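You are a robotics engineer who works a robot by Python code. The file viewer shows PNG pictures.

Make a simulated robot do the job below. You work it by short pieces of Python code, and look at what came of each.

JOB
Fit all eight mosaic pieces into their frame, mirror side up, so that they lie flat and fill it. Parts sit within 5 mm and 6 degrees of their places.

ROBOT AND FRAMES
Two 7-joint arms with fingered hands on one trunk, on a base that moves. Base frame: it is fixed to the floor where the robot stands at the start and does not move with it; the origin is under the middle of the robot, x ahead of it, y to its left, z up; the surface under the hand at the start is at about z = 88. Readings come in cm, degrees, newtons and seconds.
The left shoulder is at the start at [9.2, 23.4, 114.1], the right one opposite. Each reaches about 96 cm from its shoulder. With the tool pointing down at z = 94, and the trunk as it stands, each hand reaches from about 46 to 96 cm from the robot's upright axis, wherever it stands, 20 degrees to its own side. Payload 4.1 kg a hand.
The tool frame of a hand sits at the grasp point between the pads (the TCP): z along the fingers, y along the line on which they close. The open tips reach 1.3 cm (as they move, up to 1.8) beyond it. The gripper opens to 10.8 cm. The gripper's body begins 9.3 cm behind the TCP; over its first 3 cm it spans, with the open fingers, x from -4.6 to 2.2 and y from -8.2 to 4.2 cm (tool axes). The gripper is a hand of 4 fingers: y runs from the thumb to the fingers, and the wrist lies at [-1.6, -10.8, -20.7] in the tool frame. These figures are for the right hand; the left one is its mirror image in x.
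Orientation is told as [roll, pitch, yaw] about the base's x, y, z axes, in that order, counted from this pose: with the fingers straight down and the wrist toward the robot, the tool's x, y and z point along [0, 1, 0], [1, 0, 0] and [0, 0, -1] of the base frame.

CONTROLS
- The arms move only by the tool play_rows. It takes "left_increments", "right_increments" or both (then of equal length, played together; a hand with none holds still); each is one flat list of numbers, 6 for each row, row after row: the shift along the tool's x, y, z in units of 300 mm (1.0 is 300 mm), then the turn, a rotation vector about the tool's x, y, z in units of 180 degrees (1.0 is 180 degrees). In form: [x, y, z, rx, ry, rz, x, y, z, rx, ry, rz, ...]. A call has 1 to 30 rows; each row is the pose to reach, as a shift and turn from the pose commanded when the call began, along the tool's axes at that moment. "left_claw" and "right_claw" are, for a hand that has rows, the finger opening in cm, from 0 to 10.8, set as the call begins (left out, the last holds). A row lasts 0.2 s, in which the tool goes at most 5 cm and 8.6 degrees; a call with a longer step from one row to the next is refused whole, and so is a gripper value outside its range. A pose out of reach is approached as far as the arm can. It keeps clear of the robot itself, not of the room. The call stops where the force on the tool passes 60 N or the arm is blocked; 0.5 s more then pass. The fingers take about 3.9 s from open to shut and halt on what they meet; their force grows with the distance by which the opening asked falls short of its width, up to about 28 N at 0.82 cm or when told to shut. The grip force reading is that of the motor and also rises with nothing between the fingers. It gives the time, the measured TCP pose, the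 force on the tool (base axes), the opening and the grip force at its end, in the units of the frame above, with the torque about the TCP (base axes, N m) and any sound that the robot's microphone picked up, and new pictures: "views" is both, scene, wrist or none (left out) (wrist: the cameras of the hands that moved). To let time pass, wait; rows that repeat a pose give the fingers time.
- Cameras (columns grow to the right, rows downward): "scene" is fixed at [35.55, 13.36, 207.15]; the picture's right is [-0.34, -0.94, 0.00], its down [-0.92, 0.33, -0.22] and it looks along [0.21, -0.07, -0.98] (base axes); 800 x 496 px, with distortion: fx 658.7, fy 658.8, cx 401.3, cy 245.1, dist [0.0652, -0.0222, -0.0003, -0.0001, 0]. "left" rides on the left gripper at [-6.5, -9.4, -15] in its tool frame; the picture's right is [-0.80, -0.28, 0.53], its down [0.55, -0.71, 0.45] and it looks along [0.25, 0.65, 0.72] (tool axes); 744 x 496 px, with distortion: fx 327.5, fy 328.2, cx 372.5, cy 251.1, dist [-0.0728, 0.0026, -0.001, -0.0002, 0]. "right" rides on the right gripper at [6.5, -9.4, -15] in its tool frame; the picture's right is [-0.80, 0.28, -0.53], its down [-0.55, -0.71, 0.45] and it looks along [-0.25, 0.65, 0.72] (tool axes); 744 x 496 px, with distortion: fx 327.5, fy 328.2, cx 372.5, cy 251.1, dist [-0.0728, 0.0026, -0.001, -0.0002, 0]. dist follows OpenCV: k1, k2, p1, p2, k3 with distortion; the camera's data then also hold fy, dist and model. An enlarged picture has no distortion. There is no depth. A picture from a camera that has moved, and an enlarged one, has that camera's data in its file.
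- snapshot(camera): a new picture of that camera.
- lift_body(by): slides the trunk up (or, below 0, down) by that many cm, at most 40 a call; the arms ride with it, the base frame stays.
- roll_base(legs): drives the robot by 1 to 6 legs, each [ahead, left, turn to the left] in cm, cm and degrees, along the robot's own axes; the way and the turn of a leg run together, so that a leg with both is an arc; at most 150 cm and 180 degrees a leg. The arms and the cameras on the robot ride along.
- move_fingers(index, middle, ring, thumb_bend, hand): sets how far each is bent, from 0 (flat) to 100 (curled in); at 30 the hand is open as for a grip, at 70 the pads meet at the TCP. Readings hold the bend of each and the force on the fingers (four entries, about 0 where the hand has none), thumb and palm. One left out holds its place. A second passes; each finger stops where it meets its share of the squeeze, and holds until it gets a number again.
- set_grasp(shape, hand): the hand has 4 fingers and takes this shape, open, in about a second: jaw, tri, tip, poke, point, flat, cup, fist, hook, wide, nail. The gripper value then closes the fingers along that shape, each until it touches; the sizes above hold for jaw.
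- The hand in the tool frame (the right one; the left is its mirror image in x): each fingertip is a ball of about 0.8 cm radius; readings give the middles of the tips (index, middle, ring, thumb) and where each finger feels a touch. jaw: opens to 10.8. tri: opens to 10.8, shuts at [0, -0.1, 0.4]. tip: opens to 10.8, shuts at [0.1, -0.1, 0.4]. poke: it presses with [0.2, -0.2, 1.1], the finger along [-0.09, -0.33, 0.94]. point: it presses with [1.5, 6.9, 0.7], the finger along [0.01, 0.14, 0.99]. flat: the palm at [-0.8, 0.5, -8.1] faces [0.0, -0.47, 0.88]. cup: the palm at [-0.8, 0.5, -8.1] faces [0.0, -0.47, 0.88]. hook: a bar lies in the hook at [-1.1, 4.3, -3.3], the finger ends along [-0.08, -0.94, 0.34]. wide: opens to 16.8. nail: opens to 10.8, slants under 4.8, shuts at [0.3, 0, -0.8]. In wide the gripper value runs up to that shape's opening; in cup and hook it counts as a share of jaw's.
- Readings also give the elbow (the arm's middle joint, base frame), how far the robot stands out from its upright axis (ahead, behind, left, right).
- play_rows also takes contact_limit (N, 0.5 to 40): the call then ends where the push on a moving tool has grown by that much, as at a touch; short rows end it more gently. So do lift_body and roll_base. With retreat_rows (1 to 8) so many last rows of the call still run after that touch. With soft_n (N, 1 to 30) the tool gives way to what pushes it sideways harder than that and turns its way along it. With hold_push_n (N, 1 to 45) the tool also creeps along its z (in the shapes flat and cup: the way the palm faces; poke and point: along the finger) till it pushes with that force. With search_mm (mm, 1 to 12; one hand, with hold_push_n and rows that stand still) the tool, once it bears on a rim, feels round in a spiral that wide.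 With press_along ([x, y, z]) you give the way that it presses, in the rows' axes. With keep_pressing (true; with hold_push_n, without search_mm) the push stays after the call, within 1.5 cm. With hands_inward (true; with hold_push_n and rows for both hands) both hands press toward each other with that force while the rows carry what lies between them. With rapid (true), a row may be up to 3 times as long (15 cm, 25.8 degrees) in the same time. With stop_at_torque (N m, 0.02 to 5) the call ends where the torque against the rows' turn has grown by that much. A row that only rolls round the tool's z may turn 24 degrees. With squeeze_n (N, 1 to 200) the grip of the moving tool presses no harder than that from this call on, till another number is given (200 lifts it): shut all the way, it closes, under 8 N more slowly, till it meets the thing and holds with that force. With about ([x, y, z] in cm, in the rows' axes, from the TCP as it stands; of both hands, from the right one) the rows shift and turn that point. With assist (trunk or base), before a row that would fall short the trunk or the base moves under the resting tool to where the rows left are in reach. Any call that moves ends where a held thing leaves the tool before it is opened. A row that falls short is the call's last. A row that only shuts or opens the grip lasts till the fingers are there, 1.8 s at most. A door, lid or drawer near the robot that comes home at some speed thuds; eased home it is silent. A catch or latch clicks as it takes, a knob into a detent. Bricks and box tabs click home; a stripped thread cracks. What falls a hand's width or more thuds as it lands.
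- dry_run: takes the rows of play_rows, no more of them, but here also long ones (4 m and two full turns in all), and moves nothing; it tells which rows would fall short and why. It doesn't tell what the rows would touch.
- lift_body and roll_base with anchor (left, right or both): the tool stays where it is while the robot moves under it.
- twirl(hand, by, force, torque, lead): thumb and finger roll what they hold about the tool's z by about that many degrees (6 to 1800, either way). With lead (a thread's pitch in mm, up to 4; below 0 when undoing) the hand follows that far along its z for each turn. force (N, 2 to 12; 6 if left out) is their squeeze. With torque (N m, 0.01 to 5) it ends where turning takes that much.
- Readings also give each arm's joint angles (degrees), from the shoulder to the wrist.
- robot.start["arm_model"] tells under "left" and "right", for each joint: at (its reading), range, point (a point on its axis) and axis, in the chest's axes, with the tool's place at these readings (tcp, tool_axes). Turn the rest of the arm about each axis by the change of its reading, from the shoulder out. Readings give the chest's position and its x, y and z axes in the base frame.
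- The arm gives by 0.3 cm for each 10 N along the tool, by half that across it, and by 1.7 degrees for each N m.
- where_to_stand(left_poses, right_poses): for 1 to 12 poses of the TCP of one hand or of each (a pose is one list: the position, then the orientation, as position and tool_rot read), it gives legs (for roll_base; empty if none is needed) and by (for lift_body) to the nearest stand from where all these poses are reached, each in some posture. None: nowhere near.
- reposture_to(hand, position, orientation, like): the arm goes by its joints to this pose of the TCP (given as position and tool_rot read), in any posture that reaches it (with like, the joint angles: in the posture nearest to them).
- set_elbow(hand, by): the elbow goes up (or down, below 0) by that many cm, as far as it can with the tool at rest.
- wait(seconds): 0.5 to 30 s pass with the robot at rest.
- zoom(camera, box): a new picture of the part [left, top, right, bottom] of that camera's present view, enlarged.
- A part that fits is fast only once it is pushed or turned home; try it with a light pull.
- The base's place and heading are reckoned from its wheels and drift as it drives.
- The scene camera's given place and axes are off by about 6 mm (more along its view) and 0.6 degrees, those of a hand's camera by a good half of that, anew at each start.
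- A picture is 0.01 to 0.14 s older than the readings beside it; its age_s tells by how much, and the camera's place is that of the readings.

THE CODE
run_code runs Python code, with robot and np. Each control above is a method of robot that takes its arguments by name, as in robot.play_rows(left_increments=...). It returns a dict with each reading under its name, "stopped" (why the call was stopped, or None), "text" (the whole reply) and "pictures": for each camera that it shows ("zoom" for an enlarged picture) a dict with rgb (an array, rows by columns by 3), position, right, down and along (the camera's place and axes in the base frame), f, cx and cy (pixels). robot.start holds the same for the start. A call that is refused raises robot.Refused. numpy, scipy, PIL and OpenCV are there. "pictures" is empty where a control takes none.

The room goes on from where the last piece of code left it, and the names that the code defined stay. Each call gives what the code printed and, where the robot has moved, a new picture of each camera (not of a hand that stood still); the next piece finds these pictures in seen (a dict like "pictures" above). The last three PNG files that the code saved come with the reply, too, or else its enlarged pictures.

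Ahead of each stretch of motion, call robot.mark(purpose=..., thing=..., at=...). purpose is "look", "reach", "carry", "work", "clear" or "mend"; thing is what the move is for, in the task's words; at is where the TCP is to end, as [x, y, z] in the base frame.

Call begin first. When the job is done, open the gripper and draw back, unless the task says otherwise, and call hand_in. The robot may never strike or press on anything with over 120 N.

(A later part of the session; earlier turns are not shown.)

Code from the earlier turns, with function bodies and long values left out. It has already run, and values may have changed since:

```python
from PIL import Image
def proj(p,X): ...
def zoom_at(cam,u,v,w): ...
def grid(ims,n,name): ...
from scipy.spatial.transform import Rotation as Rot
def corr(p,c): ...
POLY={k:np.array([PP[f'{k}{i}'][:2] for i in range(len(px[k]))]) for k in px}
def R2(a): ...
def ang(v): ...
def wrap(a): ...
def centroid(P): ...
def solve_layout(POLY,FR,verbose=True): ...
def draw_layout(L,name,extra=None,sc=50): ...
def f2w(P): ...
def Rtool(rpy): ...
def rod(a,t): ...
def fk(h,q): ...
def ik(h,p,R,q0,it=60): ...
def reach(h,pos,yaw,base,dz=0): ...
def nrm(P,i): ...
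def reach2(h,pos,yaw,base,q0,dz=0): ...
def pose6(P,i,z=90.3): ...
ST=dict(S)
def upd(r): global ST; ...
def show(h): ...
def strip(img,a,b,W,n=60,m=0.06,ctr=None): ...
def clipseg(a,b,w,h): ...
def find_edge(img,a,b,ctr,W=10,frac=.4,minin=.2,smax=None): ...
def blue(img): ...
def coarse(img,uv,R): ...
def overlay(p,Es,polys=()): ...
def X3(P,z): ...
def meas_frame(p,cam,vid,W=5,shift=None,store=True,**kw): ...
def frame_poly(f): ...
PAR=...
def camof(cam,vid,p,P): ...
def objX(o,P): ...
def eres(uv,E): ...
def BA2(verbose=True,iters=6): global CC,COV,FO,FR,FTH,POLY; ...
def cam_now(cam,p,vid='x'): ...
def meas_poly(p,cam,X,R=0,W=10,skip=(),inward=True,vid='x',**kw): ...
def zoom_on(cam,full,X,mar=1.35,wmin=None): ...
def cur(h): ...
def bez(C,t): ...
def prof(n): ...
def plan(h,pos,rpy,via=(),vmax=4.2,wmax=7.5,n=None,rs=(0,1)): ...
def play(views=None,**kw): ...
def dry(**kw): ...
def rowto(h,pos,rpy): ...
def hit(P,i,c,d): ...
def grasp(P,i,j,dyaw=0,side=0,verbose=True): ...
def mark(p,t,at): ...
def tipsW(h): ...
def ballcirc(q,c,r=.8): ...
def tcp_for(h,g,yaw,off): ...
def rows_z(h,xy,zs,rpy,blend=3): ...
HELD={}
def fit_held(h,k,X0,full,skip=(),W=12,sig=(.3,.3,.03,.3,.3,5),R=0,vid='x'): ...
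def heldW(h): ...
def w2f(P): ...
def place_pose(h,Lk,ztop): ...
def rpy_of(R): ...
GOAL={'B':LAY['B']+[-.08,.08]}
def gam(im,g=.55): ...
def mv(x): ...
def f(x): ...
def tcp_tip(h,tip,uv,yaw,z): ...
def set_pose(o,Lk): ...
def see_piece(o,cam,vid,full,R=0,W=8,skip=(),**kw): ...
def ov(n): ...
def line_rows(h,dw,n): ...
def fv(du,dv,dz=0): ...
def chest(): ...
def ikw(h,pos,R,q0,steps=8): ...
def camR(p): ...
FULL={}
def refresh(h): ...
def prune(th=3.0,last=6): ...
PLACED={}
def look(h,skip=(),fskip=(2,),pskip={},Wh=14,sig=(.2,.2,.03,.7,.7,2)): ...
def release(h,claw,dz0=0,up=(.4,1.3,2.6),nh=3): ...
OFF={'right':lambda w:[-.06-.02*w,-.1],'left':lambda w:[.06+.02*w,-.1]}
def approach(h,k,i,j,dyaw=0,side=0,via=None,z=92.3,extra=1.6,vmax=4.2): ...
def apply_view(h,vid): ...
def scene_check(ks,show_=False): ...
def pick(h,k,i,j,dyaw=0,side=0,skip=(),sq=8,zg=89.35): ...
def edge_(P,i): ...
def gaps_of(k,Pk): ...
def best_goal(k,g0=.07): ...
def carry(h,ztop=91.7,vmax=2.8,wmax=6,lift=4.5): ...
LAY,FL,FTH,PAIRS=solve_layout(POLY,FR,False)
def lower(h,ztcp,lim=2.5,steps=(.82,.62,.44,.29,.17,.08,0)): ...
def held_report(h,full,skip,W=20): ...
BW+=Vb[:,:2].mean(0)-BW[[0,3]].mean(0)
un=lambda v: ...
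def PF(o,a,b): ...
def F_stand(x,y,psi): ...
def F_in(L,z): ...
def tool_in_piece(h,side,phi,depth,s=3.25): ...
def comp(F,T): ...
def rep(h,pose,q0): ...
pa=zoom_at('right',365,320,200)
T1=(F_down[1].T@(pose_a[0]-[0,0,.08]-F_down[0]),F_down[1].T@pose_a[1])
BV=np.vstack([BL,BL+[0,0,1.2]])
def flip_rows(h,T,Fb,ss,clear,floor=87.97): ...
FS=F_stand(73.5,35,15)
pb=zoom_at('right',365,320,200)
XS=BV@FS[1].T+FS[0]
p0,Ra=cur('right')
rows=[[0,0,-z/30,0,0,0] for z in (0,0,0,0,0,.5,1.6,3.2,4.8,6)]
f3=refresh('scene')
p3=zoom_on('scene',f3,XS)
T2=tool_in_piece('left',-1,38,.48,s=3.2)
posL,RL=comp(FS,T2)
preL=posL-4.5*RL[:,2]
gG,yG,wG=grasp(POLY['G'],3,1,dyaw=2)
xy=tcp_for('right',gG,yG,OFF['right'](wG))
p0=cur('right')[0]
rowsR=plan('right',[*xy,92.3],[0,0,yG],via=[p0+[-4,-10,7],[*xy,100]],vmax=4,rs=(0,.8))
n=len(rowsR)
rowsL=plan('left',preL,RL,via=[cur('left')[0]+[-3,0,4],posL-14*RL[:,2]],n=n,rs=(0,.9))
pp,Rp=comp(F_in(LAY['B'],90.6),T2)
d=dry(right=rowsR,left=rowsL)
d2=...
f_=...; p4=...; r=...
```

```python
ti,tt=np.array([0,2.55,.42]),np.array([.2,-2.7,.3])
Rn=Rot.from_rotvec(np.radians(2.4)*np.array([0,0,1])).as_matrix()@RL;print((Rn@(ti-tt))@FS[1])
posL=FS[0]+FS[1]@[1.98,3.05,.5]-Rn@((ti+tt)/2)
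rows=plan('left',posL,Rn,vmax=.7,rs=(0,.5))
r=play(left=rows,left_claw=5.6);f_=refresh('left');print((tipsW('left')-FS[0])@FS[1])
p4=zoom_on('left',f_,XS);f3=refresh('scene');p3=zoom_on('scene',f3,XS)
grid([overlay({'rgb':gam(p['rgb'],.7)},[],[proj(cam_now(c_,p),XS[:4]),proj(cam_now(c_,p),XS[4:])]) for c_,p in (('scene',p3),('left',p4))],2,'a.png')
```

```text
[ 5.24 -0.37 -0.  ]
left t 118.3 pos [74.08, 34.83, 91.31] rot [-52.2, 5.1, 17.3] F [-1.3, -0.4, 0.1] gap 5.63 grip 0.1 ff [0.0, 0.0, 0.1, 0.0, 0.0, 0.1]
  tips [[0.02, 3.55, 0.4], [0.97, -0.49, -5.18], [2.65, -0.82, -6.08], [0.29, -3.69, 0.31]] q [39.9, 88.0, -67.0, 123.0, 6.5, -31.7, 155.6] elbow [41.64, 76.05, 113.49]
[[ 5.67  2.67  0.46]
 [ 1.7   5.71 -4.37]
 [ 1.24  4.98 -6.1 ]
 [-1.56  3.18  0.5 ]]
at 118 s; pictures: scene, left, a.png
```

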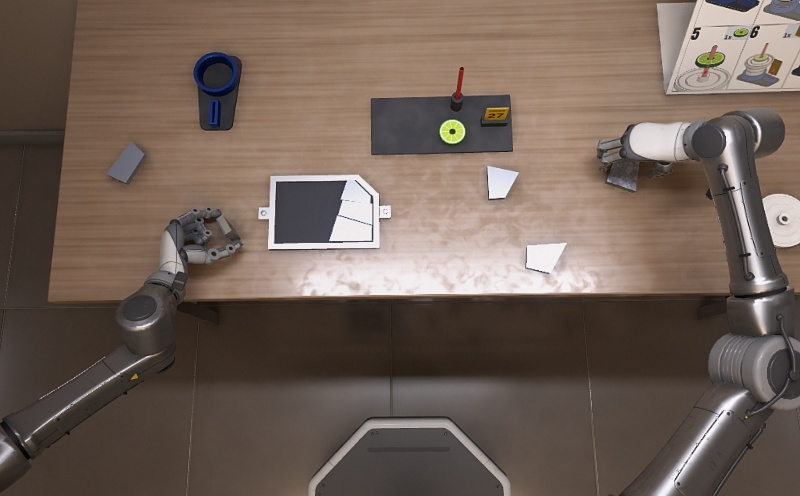

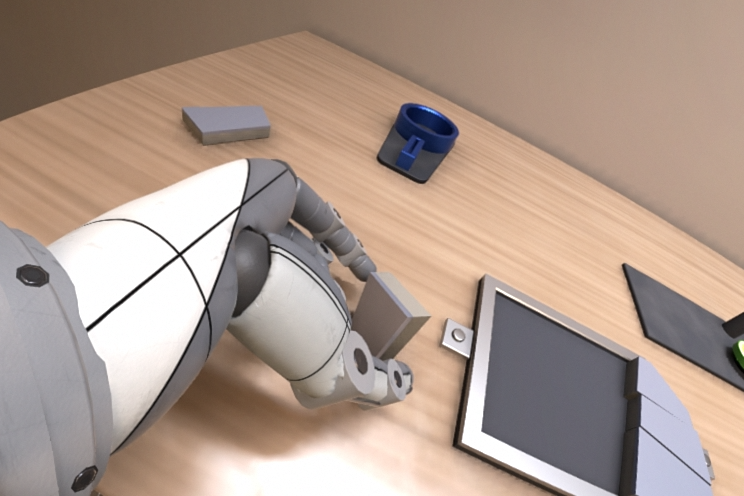

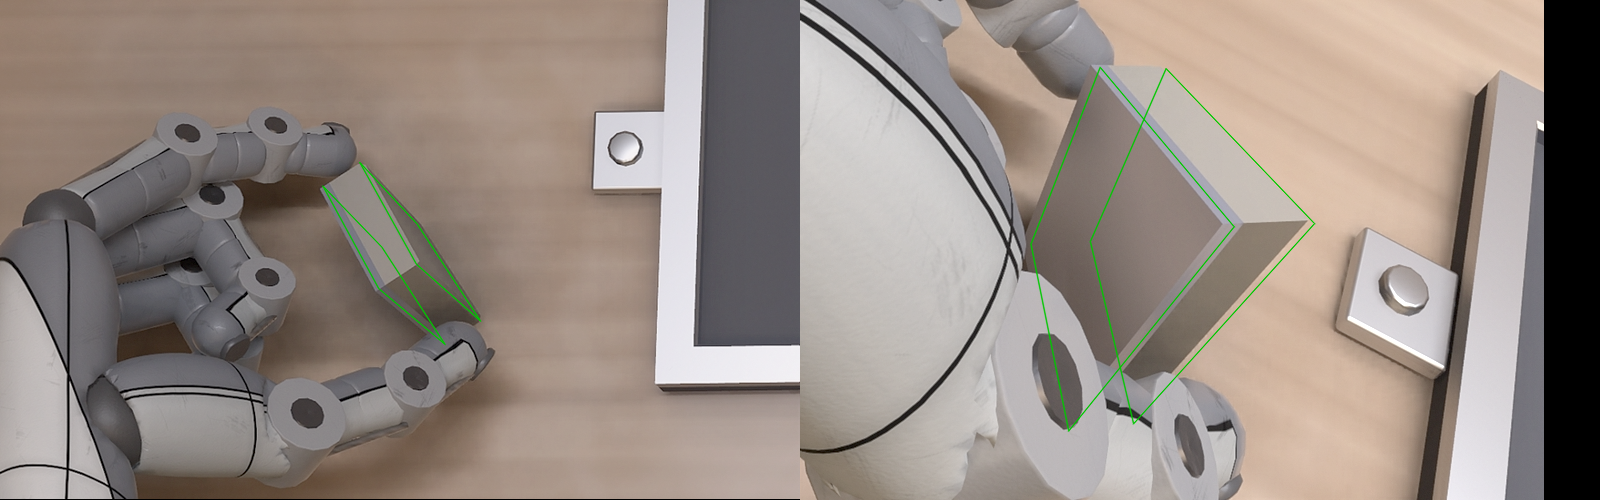

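```python
r=play(left=np.zeros((1,6)),left_claw=0,squeeze_n=7);f_=refresh('left');print((tipsW('left')-FS[0])@FS[1])
i1=fit_held('left','B',XS[:4],f_,skip=(0,),W=16,sig=(.15,.15,.1,.5,.5,3))
r=play(left=line_rows('left',[0,0,.9],2));f_=refresh('left');i2=held_report('left',f_,(0,))
grid([gam(i1,.7),gam(i2,.7)],2,'a.png')
```

```text
left t 120.0 pos [74.08, 34.81, 91.28] rot [-52.1, 5.3, 17.2] F [-1.2, -0.2, -0.2] gap 3.54 grip 6.5 ff [6.6, 0.1, 0.0, 0.1, 6.7, 0.0]
  tips [[-0.11, 2.27, 0.39], [0.95, -0.36, -5.57], [2.64, -0.71, -6.36], [0.27, -2.8, 0.36]] q [39.9, 88.0, -67.0, 123.0, 6.6, -31.7, 155.5] elbow [41.55, 76.11, 113.29]
left_touch [[-0.13, 1.78, 0.46], None, None, [0.06, -2.24, 0.26]]
[[ 4.4   2.86  0.6 ]
 [ 1.84  5.92 -4.65]
 [ 1.34  5.11 -6.3 ]
 [-0.68  3.05  0.55]]
held B change [ 0.07  0.14 -0.02  0.33 -0.36 -0.04] res [-0.27  0.19 -0.07  0.03  0.45 -0.62] z [87.94 87.96 92.47 94.81]
left t 120.9 pos [73.95, 34.76, 92.17] rot [-52.1, 5.3, 17.2] F [-0.7, 0.5, -1.1] gap 3.5 grip 7.8 ff [6.9, 0.0, 0.0, 0.0, 6.9, 0.0]
  tips [[-0.11, 2.27, 0.39], [0.9, -0.3, -6.45], [2.72, -0.49, -7.13], [0.27, -2.8, 0.36]] q [40.8, 88.9, -67.0, 123.9, 8.1, -32.0, 154.9] elbow [41.24, 76.32, 114.15]
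left_touch [[-0.09, 1.73, 0.42], None, None, [0.08, -2.18, 0.31]]
held B change [ 0.01 -0.01  0.   -0.05 -0.07 -0.39] res [-0.22  0.23  0.1  -0.07  0.25 -0.25] z [88.82 88.86 93.37 95.7 ]
  in-tool shift [-0.01  0.    0.01] t 120.9
at 121 s; pictures: scene, left, a.png
```

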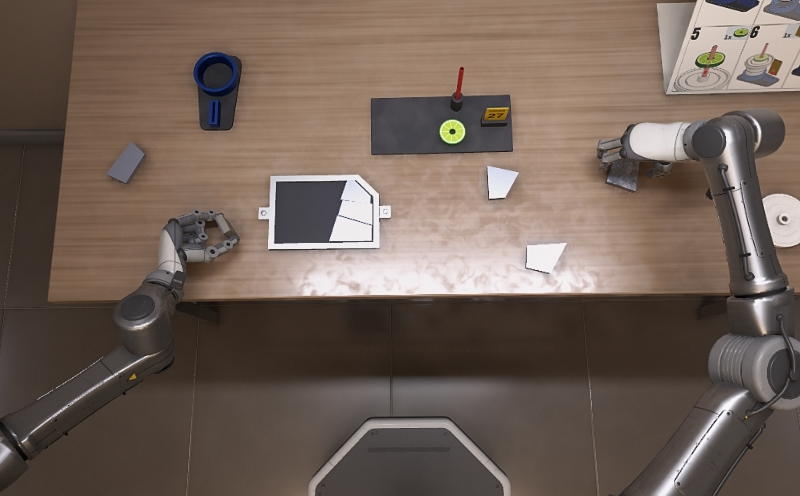

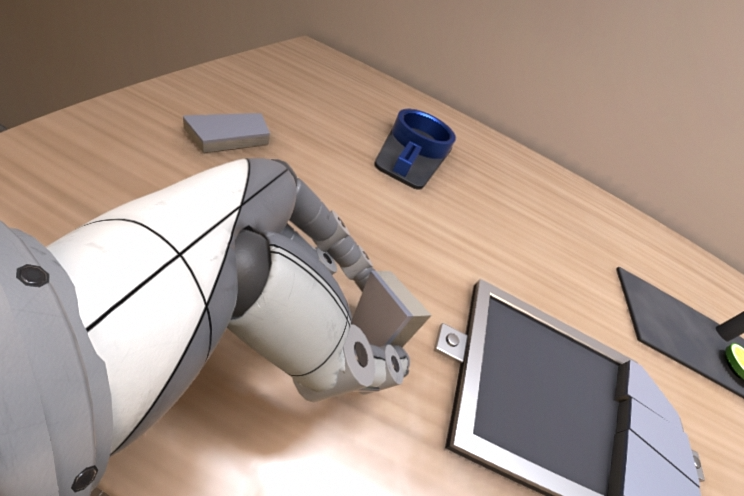

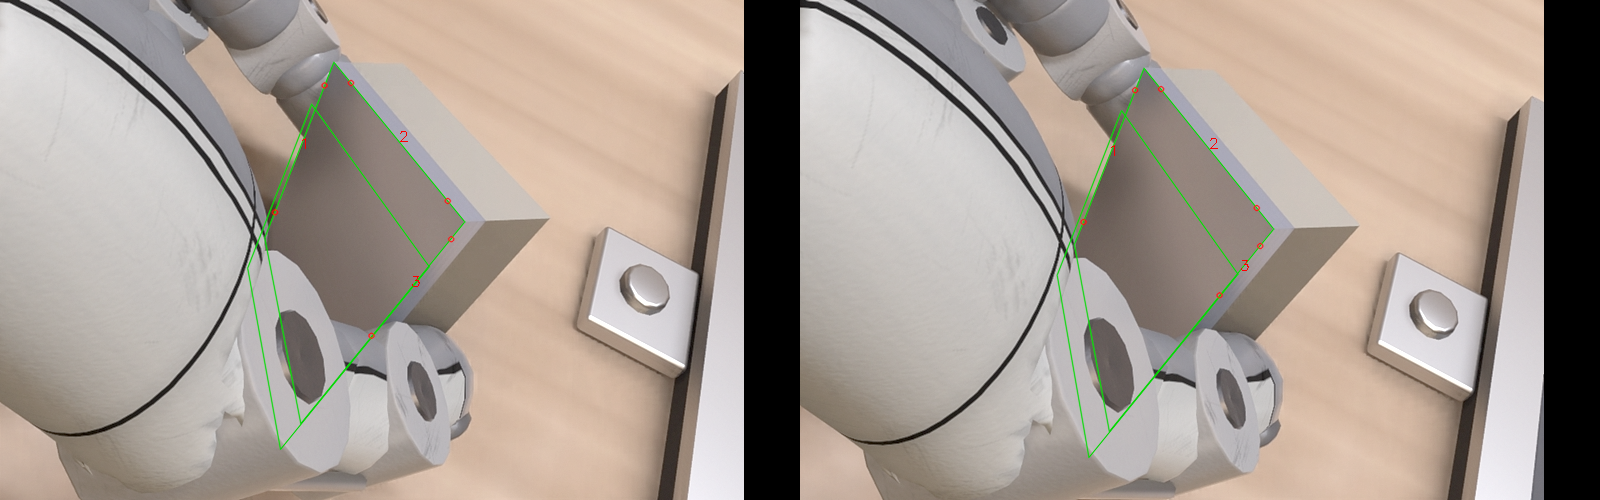

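```python
best_goal('B',.09);pos,Rt=place_pose('left',GOAL['B'],91.3);p0,Ra=cur('left');e0,e1=rpy_of(Ra),rpy_of(Rt);print(pos,e1)
N=30;ss=prof(N);poses=[]
A=HELD['left'][1];nA=un(np.cross(A[1]-A[0],A[3]-A[0]));AB=np.vstack([A,A+1.4*nA])
q=np.array(ST['left_joint angles']);c,Rc=chest()
for s in ss:
    sr=1-(1-s)**1.5;sy=s**1.15;e=e0+(e1-e0)*[sr,s,sy];p=p0+(pos-p0)*[s**1.5,s**1.5,s**3];R_=Rtool(e);poses.append((p,e))
    qn_,er,m=ik('left',Rc.T@(p-c),Rc.T@R_,q,5);Wv=AB@R_.T+p
    if len(poses)%3==0: print(qn_.round(0),np.abs(qn_-q).max().round(1),Wv[:,2].min().round(1),w2f(Wv)[:,0].max().round(1))
    q=qn_
rows=np.array([rowto('left',p,e) for p,e in poses]);print(max(np.degrees(Rot.from_matrix(Rtool(a[1]).T@Rtool(b[1])).magnitude()) for a,b in zip(poses,poses[1:])));d=dry(left=rows)
```

```text
goal B [-0.01  0.    0.02] {'fr2': array([0.09, 0.09]), 'fr3': array([0.09, 0.09])}
[76.39 22.8  90.87] [  37.57   -2.66 -103.23]
[ 52.  89. -76. 124.  23. -33. 139.] 8.7 88.7 -5.9
[ 69.  87. -86. 123.  45. -37. 109.] 9.1 88.7 -4.9
[ 78.  84. -91. 121.  56. -42.  87.] 6.6 88.8 -3.8
[ 83.  79. -94. 119.  59. -47.  71.] 4.9 89.1 -2.9
[ 85.  76. -96. 119.  56. -48.  58.] 3.9 89.4 -2.2
[ 86.  75. -98. 120.  49. -46.  48.] 3.4 89.7 -0.7
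[ 85.  74. -99. 120.  41. -40.  38.] 3.2 89.9 0.8
[  83.   74. -100.  119.   34.  -31.   28.] 3.7 90.0 2.2
[  83.   74. -103.  115.   33.  -17.   16.] 5.1 90.0 3.7
[  87.   72. -109.  112.   36.   -7.    9.] 1.4 89.9 4.5
6.164406397867553
dry: every row is in reach
left fingertips at the last pose, as now bent (base frame): [[76.2, 20.4, 90.7], [73.5, 24.0, 96.6], [74.5, 24.0, 98.2], [77.5, 25.4, 90.7]]
at 121 s; pictures: scene
```

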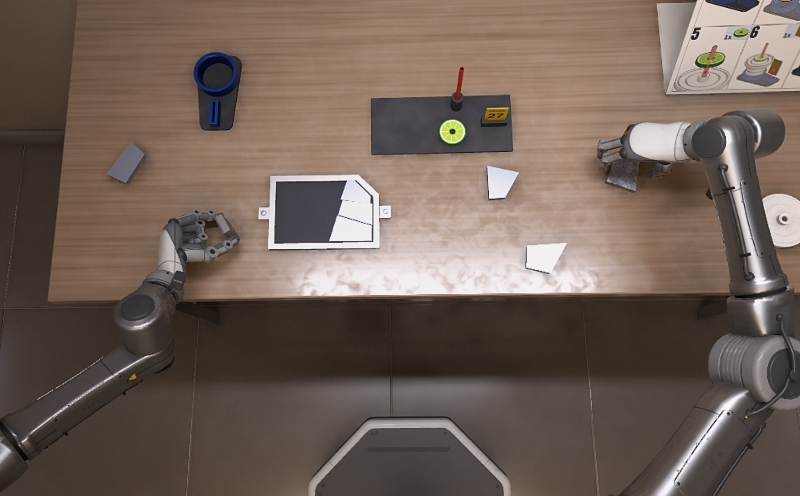

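```python
rows=np.array([rowto('left',p+[0,0,.7*np.sin(np.pi*s)],e) for (p,e),s in zip(poses,ss)])
mark('carry','mosaic piece',[*pos[:2],90.2])
r=play(left=rows)
if not r['stopped']: vid=look('left',fskip=(1,2,3),skip=(0,),sig=(.2,.2,.05,1,1,2));print(gaps_of('B',w2f(heldW('left'))))
```

```text
left t 127.3 pos [76.58, 22.78, 91.05] rot [38.0, -2.9, -103.0] F [-0.6, 0.4, -0.4] gap 3.49 grip 7.3 ff [6.8, 0.0, 0.0, 0.0, 6.9, 0.0]
  tips [[-0.11, 2.27, 0.39], [0.9, -0.3, -6.45], [2.62, -0.46, -7.1], [0.27, -2.8, 0.36]] q [86.3, 73.6, -106.8, 113.3, 38.3, -8.4, 6.4] elbow [52.05, 64.15, 121.05]
left_touch [[-0.1, 1.81, 0.37], None, None, [0.08, -2.07, 0.32]]
left31 view [0.35 0.07 0.01 0.02 0.   0.01] res [ 0.1 -0.3  0.   0.3  0.  -0.1 -0.2 -0.1]
held B change [-0.04  0.02  0.    0.01  0.19 -0.04] res [ 0.08 -0.    0.07 -0.04 -0.09  0.15] z [91.32 91.33 91.31 91.3 ]
now-goal [-0.09  0.32 -0.09  0.33 -0.07  0.34 -0.06  0.32] tcp [76.76 22.74 90.88]
{'fr2': array([-0.23, -0.24]), 'fr3': array([ 0.03, -0.  ])}
at 127 s; pictures: scene, left, a.png
```

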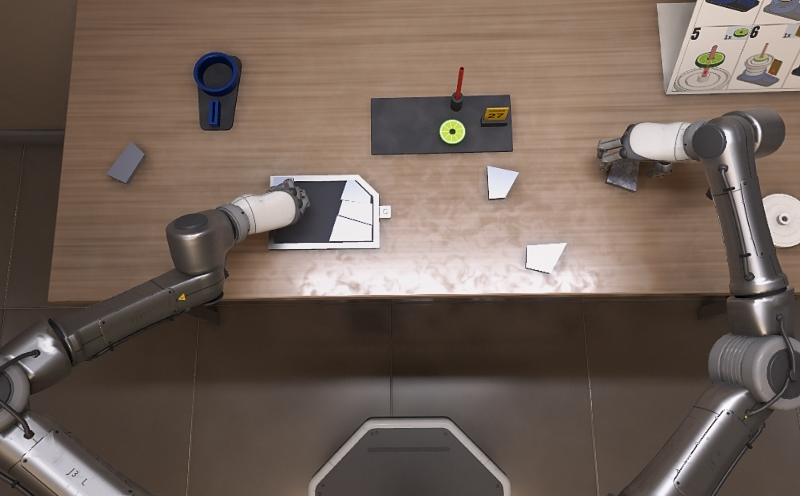

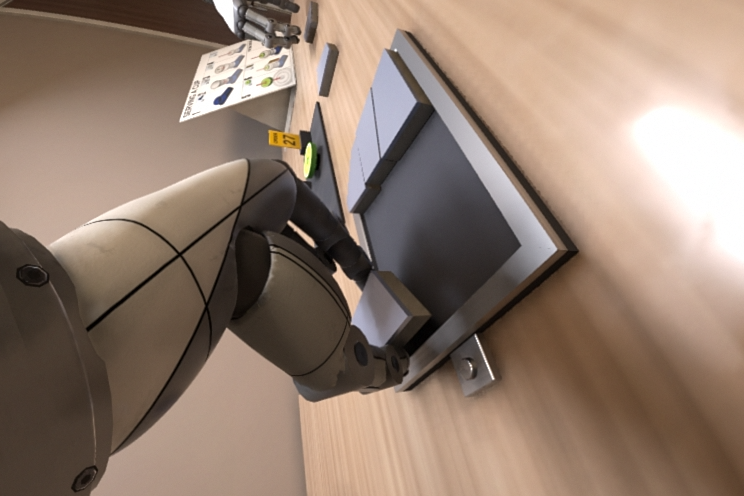

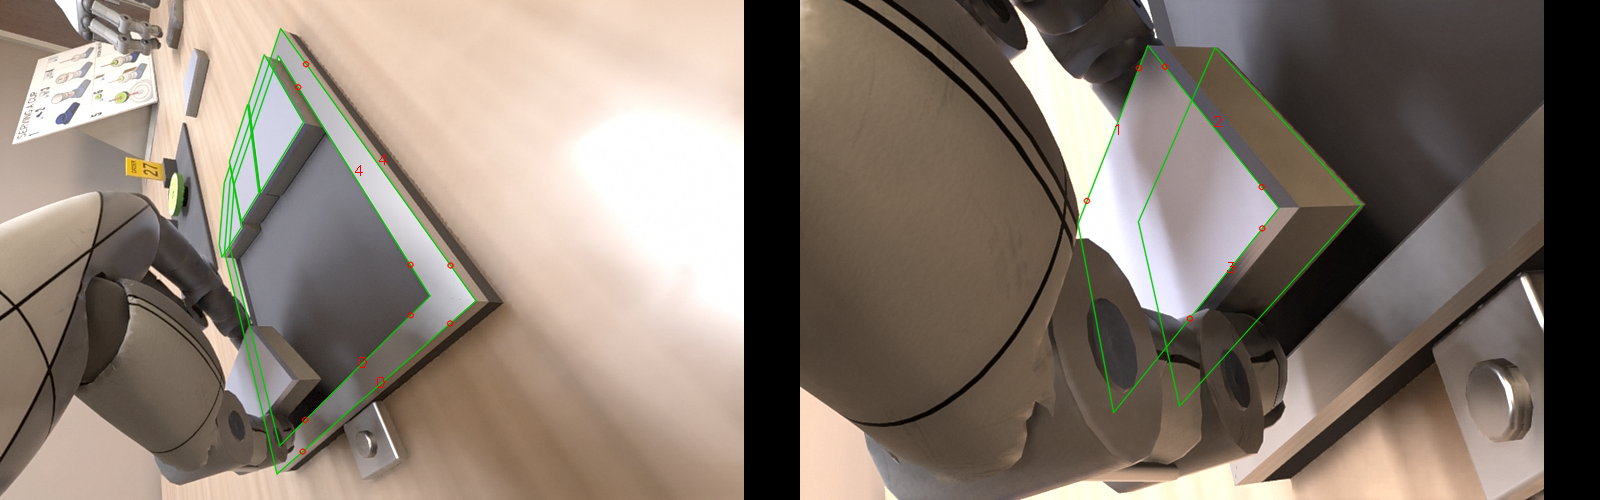

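```python
r=lower('left',90.15,steps=(.9,.7,.5,.33,.16,0))
vid=look('left',fskip=(1,2,3),skip=(0,),sig=(.2,.2,.05,1,1,2));print(gaps_of('B',w2f(heldW('left'))))
f3=refresh('scene');p3=zoom_on('scene',f3,heldW('left'));Image.fromarray(overlay(p3,[],[proj(cam_now('scene',p3),heldW('left'))])).save('b.png')
```

```text
STOPPED: stopped in row 6 (left hand): the force on the tool changed by as much as was asked; the commanded pose now lies on the row's line, as far along as the tool got
left t 129.6 pos [76.19, 22.83, 90.28] rot [37.8, -2.3, -103.0] F [1.3, -0.7, 0.5] gap 3.48 grip 6.9 ff [7.0, 0.0, 0.0, 0.1, 7.5, 0.1]
  tips [[-0.11, 2.27, 0.39], [0.9, -0.3, -6.45], [2.62, -0.46, -7.1], [0.27, -2.8, 0.36]] q [84.9, 73.6, -105.8, 113.8, 37.1, -9.6, 6.7] elbow [52.09, 64.34, 120.33]
left_touch [[-0.06, 1.78, 0.4], None, None, [0.16, -2.14, 0.43]]
left32 view [ 0.3   0.13 -0.02  0.03  0.    0.01] res [ 0.  -0.1 -0.1  0.2  0.2 -0.3 -0.2  0. ]
held B change [-0.01 -0.   -0.   -0.01  0.13 -0.06] res [-0.12  0.08 -0.02  0.02  0.1  -0.13] z [90.68 90.66 90.66 90.68]
now-goal [-0.04 -0.09 -0.04 -0.07 -0.03 -0.07 -0.02 -0.09] tcp [76.36 22.83 90.24]
{'fr2': array([0.18, 0.16]), 'fr3': array([0.07, 0.05])}
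at 130 s; pictures: scene, left, a.png, b.png
```

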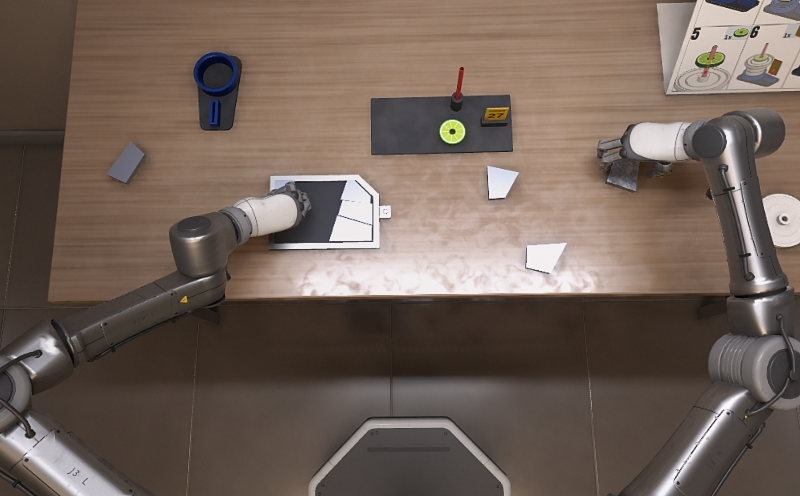

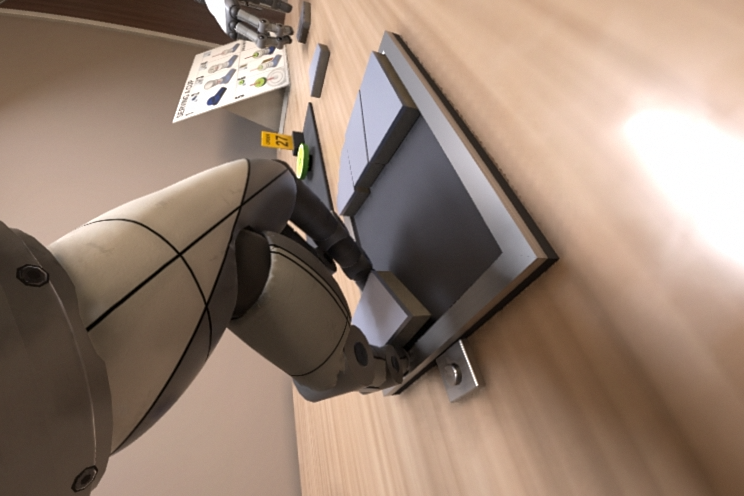

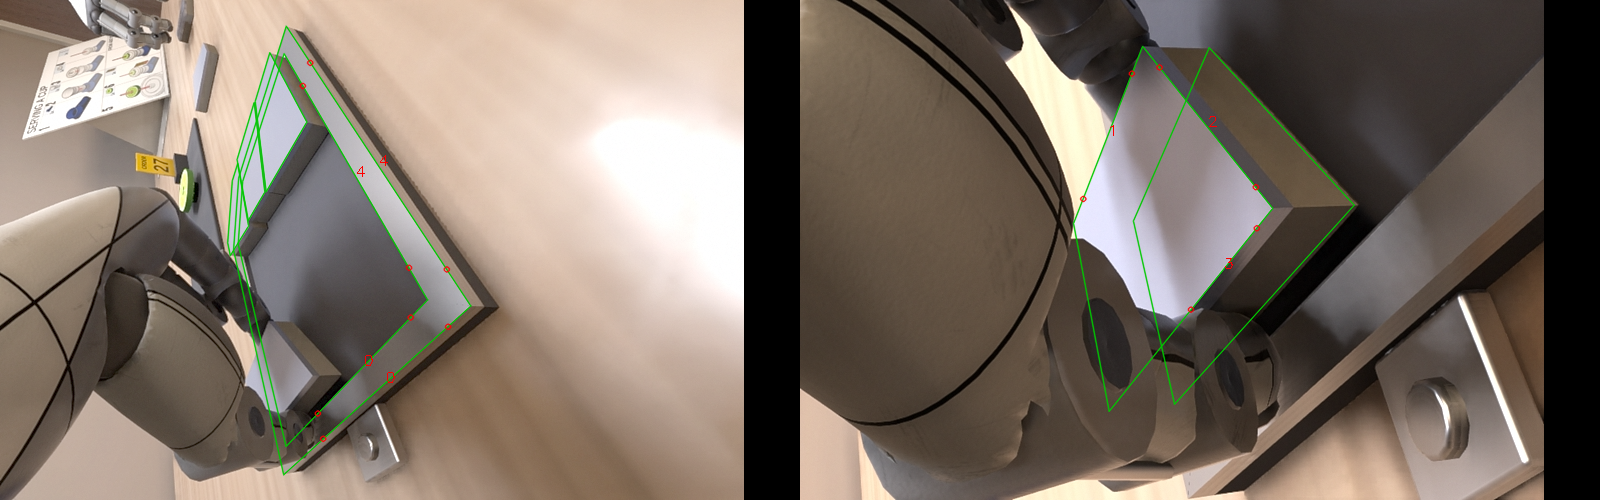

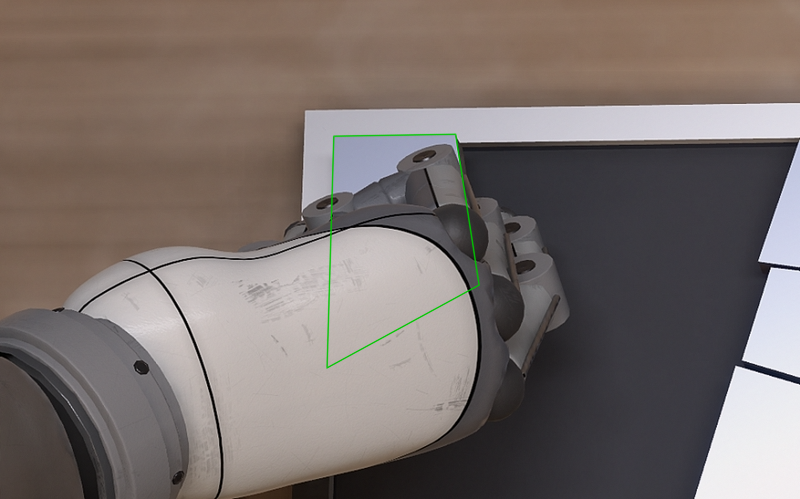

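```python
release('left',5.1,0.05,up=(.05,),nh=2)
vid=look('left',fskip=(1,2,3));n=see_piece(PLACED['B'],'left',vid,FULL['left'],W=16,skip=(0,));f3=refresh('scene');n2=see_piece(PLACED['B'],'scene','scene0',f3,W=10,skip=(2,));BA2(False)
print('B',(w2f(objX(PLACED['B'],PAR))-LAY['B']).ravel(),gaps_of('B',w2f(objX(PLACED['B'],PAR))));print(w2f(tipsW('left')),tipsW('left')[:,2])
grid([ov(n),ov(n2)],2,'a.png')
```

```text
left t 131.3 pos [76.19, 22.83, 90.29] rot [37.8, -2.3, -103.0] F [-0.1, -0.3, 0.4] gap 5.05 grip 0.0 ff [0.0, 0.1, 0.1, 0.1, 0.0, 0.0]
  tips [[-0.06, 3.24, 0.49], [0.99, -0.42, -5.16], [2.69, -0.77, -6.04], [0.33, -3.38, 0.32]] q [84.9, 73.6, -105.7, 113.8, 37.1, -9.6, 6.7] elbow [51.72, 64.39, 120.5]
left34 view [ 0.29  0.13 -0.02  0.03  0.    0.01] res [ 0.1 -0.3 -0.1  0.2  0.1 -0.1 -0.2  0. ]
B [-0.06 -0.21 -0.06 -0.22 -0.08 -0.22 -0.08 -0.19] {'fr2': array([0.28, 0.3 ]), 'fr3': array([0.02, 0.05])}
[[ 5.59  8.96]
 [ 2.02  5.93]
 [ 1.52  6.69]
 [-1.03  8.47]] [89.98 94.94 96.66 90.09]
at 131 s; pictures: scene, left, a.png
```

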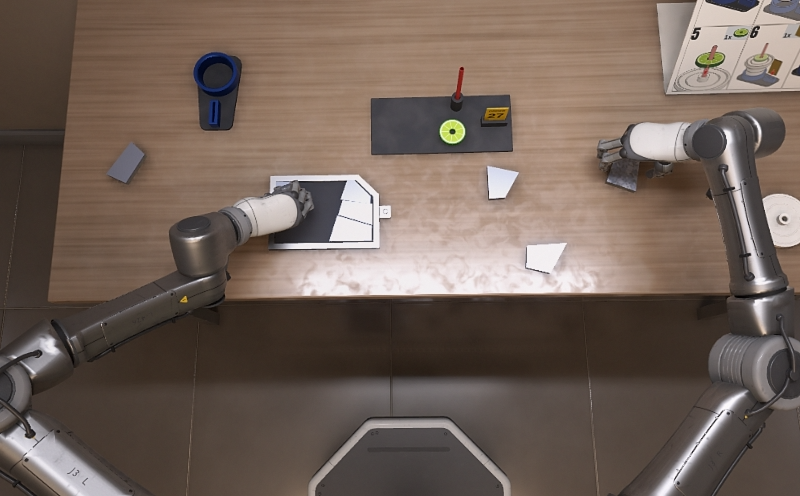

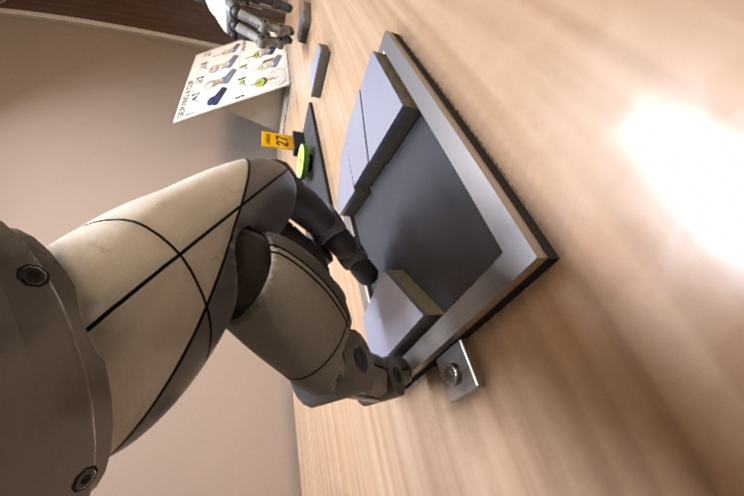

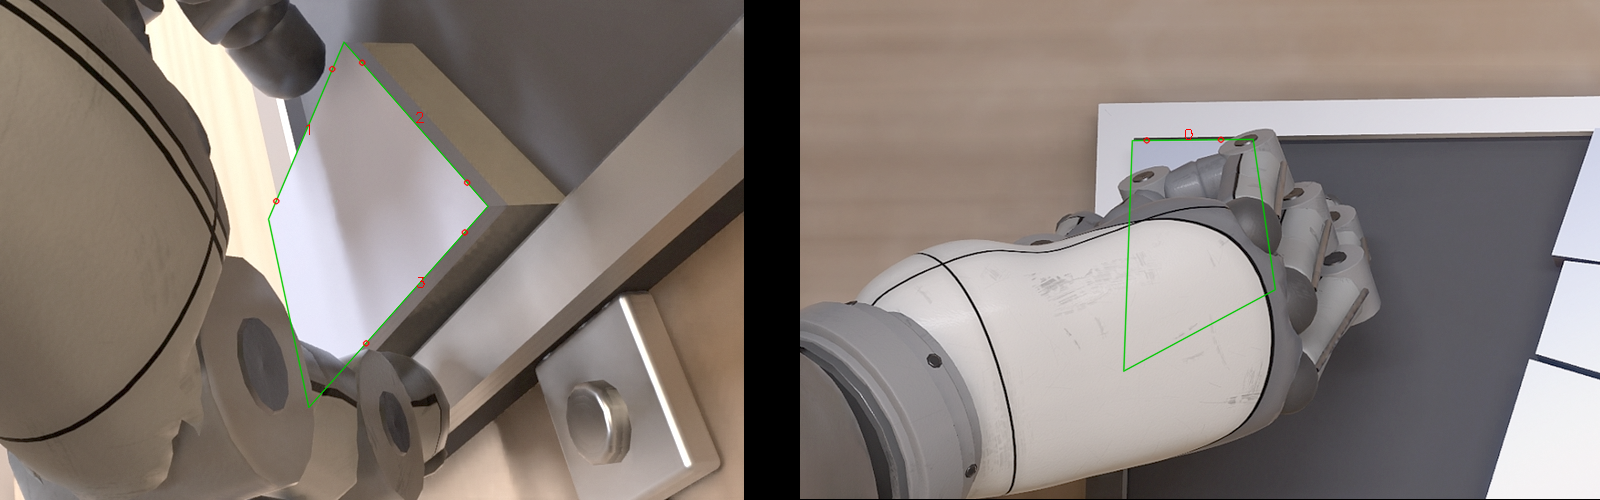

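```python
p0,Ra=cur('left');mark('clear','mosaic piece',p0+[0,0,3.5])
r=play(left=[np.r_[np.array([0,0,z])@Ra/30,0,0,0] for z in (.5,1.6,2.8,3.6)])
gA,yA,wA=grasp(POLY['A'],0,2,dyaw=3);mark('reach','mosaic piece',[*gA,89.3])
upd(robot.set_grasp(shape='tri',hand='left'))
GR=approach('left','A',0,2,dyaw=3,vmax=3.5)
f_=refresh('left');n1=see_piece('A','left','left90',f_,W=18)
f_=refresh('right');n=see_piece('G','right','right90',f_,W=18,frac=.6);ims=[ov(n),ov(n1)]+scene_check('BC');apply_view('right','right90');grid(ims,2,'a.png')
```

```text
left t 132.6 pos [76.27, 22.8, 94.0] rot [37.8, -2.3, -103.0] F [0.5, 0.2, 0.1] gap 5.05 grip 0.0 ff [0.1, 0.0, 0.0, 0.1, 0.1, 0.0]
  tips [[-0.06, 3.24, 0.49], [0.99, -0.42, -5.16], [2.69, -0.77, -6.04], [0.33, -3.38, 0.32]] q [94.3, 74.8, -112.5, 115.3, 42.9, -8.0, 5.3] elbow [51.31, 63.93, 124.18]
fingers at 2.33 of 3.67, thumb at 2.69 of 4.20, width 7.07 yaw -59.0 [92.86 48.99]
fingers at 2.33 of 3.67, thumb at 2.69 of 4.20, width 7.07 yaw -59.0 [92.86 48.99]
dry: every row is in reach
left fingertips at the last pose, as now bent (base frame): [[95.2, 43.1, 88.8], [96.6, 44.3, 88.7], [94.8, 50.7, 95.2], [90.4, 54.2, 89.0]]
left t 136.6 pos [92.93, 48.77, 92.19] rot [-0.3, -0.3, -59.5] F [-1.2, 0.6, 0.3] gap 8.8 grip 0.1 ff [0.1, 0.0, 0.0, 0.0, 0.1, 0.0]
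  tips [[-0.9, 5.07, 0.42], [1.08, 5.08, 0.35], [2.69, -0.79, -5.86], [0.59, -5.12, 0.34]] q [87.3, 63.2, -133.2, 37.7, 5.4, 58.2, 96.5] elbow [54.88, 58.99, 118.58]
B off nominal [-0.03 -0.2  -0.04 -0.21 -0.05 -0.21 -0.06 -0.19]
C off nominal [-0.31  0.01 -0.22 -0.02 -0.22 -0.05 -0.3  -0.11 -0.33 -0.1 ]
right90 [ 0.09  0.    0.1   0.01 -0.03 -0.  ] tcp [ 59.56 -37.47  92.17]
at 137 s; pictures: scene, left, a.png
```

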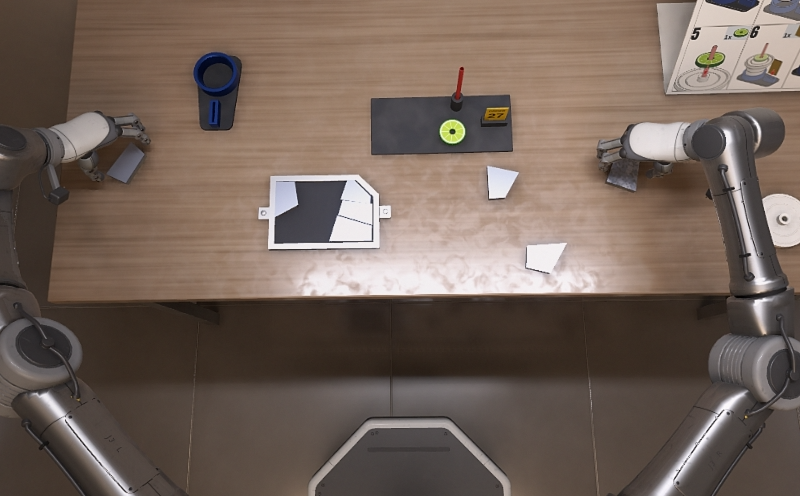

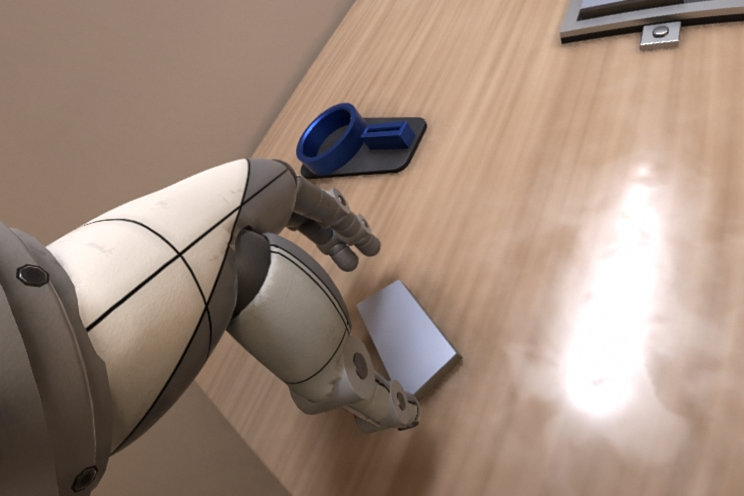

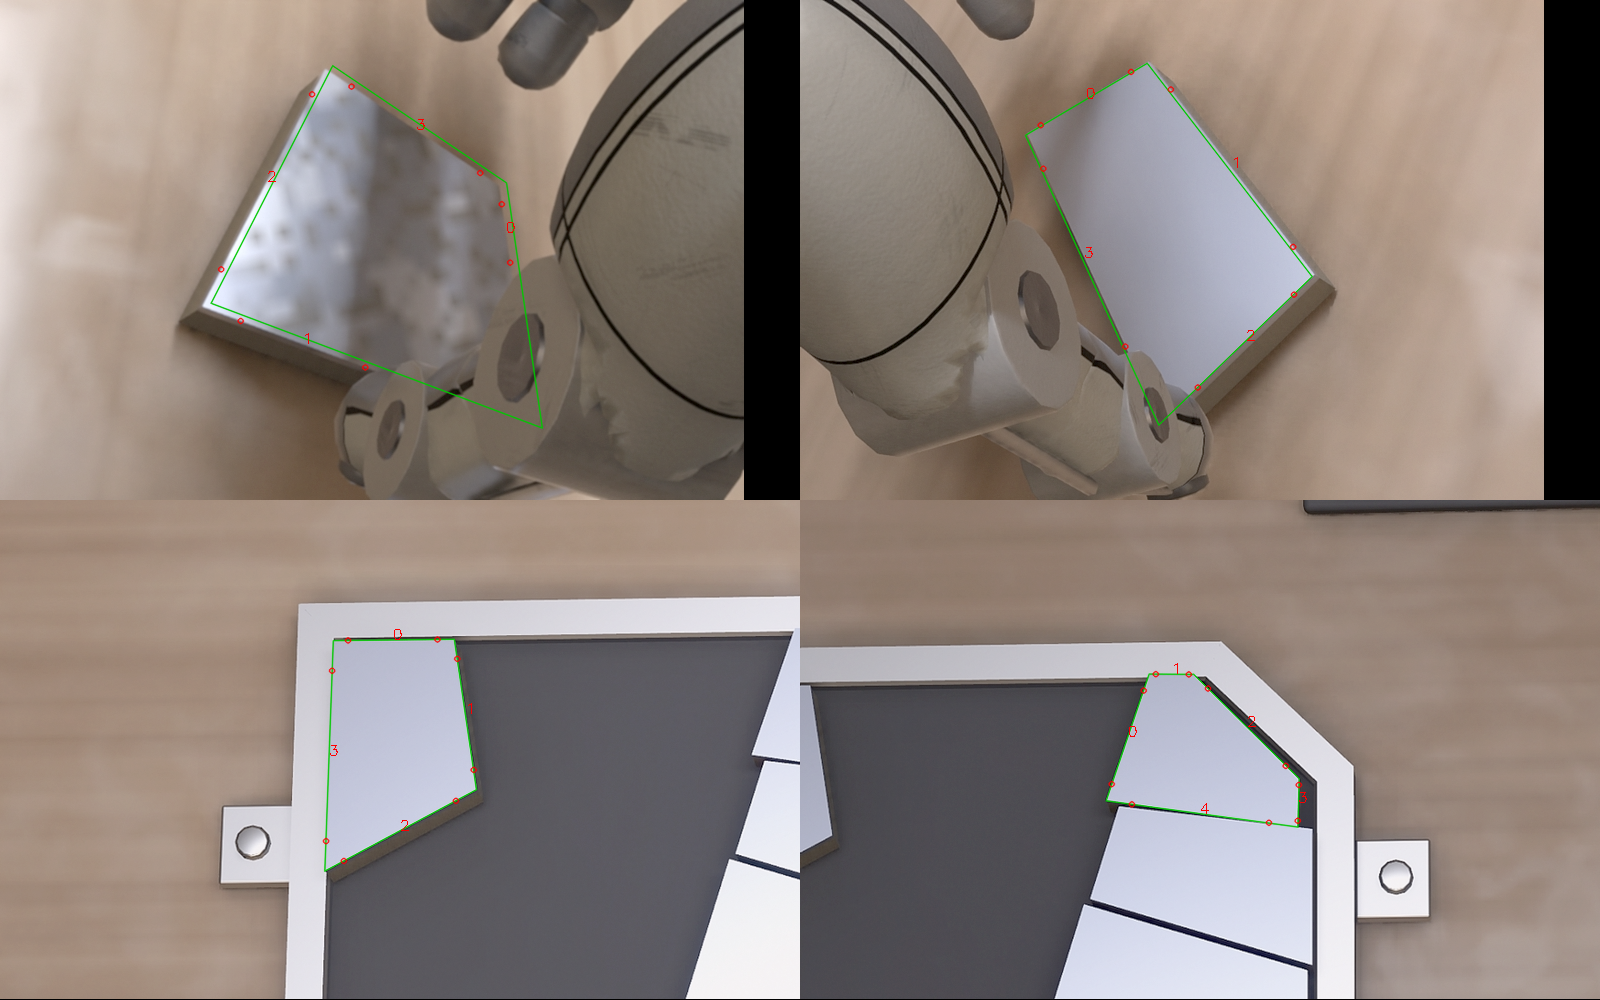

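```python
ims=pick('right','G',3,1,dyaw=2,skip=(0,),zg=89.45)
ok=ST['right_finger forces'][4]>5 and ST['right_finger_gap']>4.2
grid(ims,2,'b.png')
GOAL['G']=LAY['G']+[.06,-.2]
if ok and carry('right',ztop=91.8,lift=5): vid=look('right',fskip=(1,2,3),skip=(0,),sig=(.2,.2,.03,.3,.3,2));print(gaps_of('G',w2f(heldW('right'))))
```

```text
fingers at 2.75 of 4.59, thumb at 4.10 of 7.07, width 4.97 yaw 51.8 [ 59.75 -37.83]
right t 138.6 pos [59.65, -37.67, 89.43] rot [0.2, -0.1, 51.9] F [0.6, -0.3, 0.4] gap 6.55 grip 0.1 ff [0.0, 0.0, 0.1, 0.0, 0.0, 0.1]
  tips [[0.89, 4.13, 0.44], [-0.96, 4.11, 0.44], [-2.77, -0.82, -6.01], [-0.39, -4.07, 0.39]] q [61.3, 58.7, -41.7, 62.5, 106.5, -80.6, -59.1] elbow [21.63, -34.45, 108.95]
right t 140.3 pos [59.64, -37.68, 89.42] rot [0.2, -0.1, 51.9] F [0.1, 0.2, 0.6] gap 4.63 grip 7.8 ff [3.7, 3.5, 0.0, 0.1, 7.2, 0.0]
  tips [[0.9, 2.99, 0.35], [-0.95, 2.88, 0.43], [-2.71, -0.84, -6.52], [-0.34, -3.28, 0.23]] q [61.3, 58.7, -41.7, 62.5, 106.4, -80.6, -59.1] elbow [21.63, -34.45, 108.95]
right_touch [[0.86, 2.37, 0.43], [-0.96, 2.44, 0.44], None, [-0.19, -2.57, 0.31]]
held G change [-0.2  -0.09  0.02  0.04 -0.04 -0.34] res [ 0.23 -0.08 -0.03  0.07 -0.    0.19] z [89.37 89.37 89.37 89.37]
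right t 141.2 pos [59.6, -37.79, 90.32] rot [0.2, -0.1, 51.9] F [0.2, 0.0, -1.1] gap 4.47 grip 8.0 ff [3.9, 3.6, 0.0, 0.1, 7.5, 0.0]
  tips [[0.9, 2.99, 0.35], [-0.95, 2.88, 0.43], [-2.8, -0.39, -7.1], [-0.34, -3.28, 0.23]] q [61.9, 59.0, -41.5, 62.6, 106.5, -81.4, -58.7] elbow [21.95, -34.36, 108.88]
right_touch [[0.86, 2.37, 0.37], [-0.88, 2.39, 0.45], None, [-0.2, -2.57, 0.27]]
held G change [-0.01 -0.03 -0.    0.04  0.15 -0.02] res [-0.16  0.1  -0.21  0.23  0.42 -0.55] z [90.39 90.38 90.39 90.4 ]
  in-tool shift [-0.01 -0.03  0.  ] t 141.2
[70.64 24.37 91.88] [ 0.03  0.15 73.27]
26
dry: every row is in reach
right fingertips at the last pose, as now bent (base frame): [[70.4, 27.5, 91.4], [72.1, 26.9, 91.4], [73.0, 23.2, 98.9], [69.8, 21.2, 91.5]]
right t 147.7 pos [70.43, 24.33, 91.78] rot [0.0, -0.2, 73.4] F [0.1, 0.2, 0.0] gap 4.37 grip 8.5 ff [4.0, 3.6, 0.0, 0.1, 7.6, 0.0]
  tips [[1.01, 3.01, 0.49], [-0.95, 2.88, 0.43], [-2.8, -0.39, -7.1], [-0.34, -3.28, 0.23]] q [81.1, 12.1, -58.8, 74.9, 87.8, -65.7, -19.4] elbow [41.86, -8.17, 108.37]
right_touch [[1.02, 2.35, 0.46], [-0.87, 2.46, 0.36], None, [-0.19, -2.57, 0.27]]
right35 view [-0.06  0.02 -0.04  0.    0.01  0.  ] res [-0.2 -0.7  0.3  0.2]
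held G change [-0.05  0.02 -0.02 -0.28 -0.2   0.35] res [-1.03  0.34  0.43 -0.61 -1.25  0.23] z [91.69 91.7  91.65 91.65]
now-goal [ 0.03 -0.2   0.   -0.17  0.06 -0.15  0.07 -0.19] tcp [70.51 24.37 91.77]
{'B': array([0.3 , 0.36]), 'fr4': array([-0.25, -0.29]), 'fr3': array([0.23, 0.19])}
at 148 s; pictures: scene, right, b.png, a.png
```

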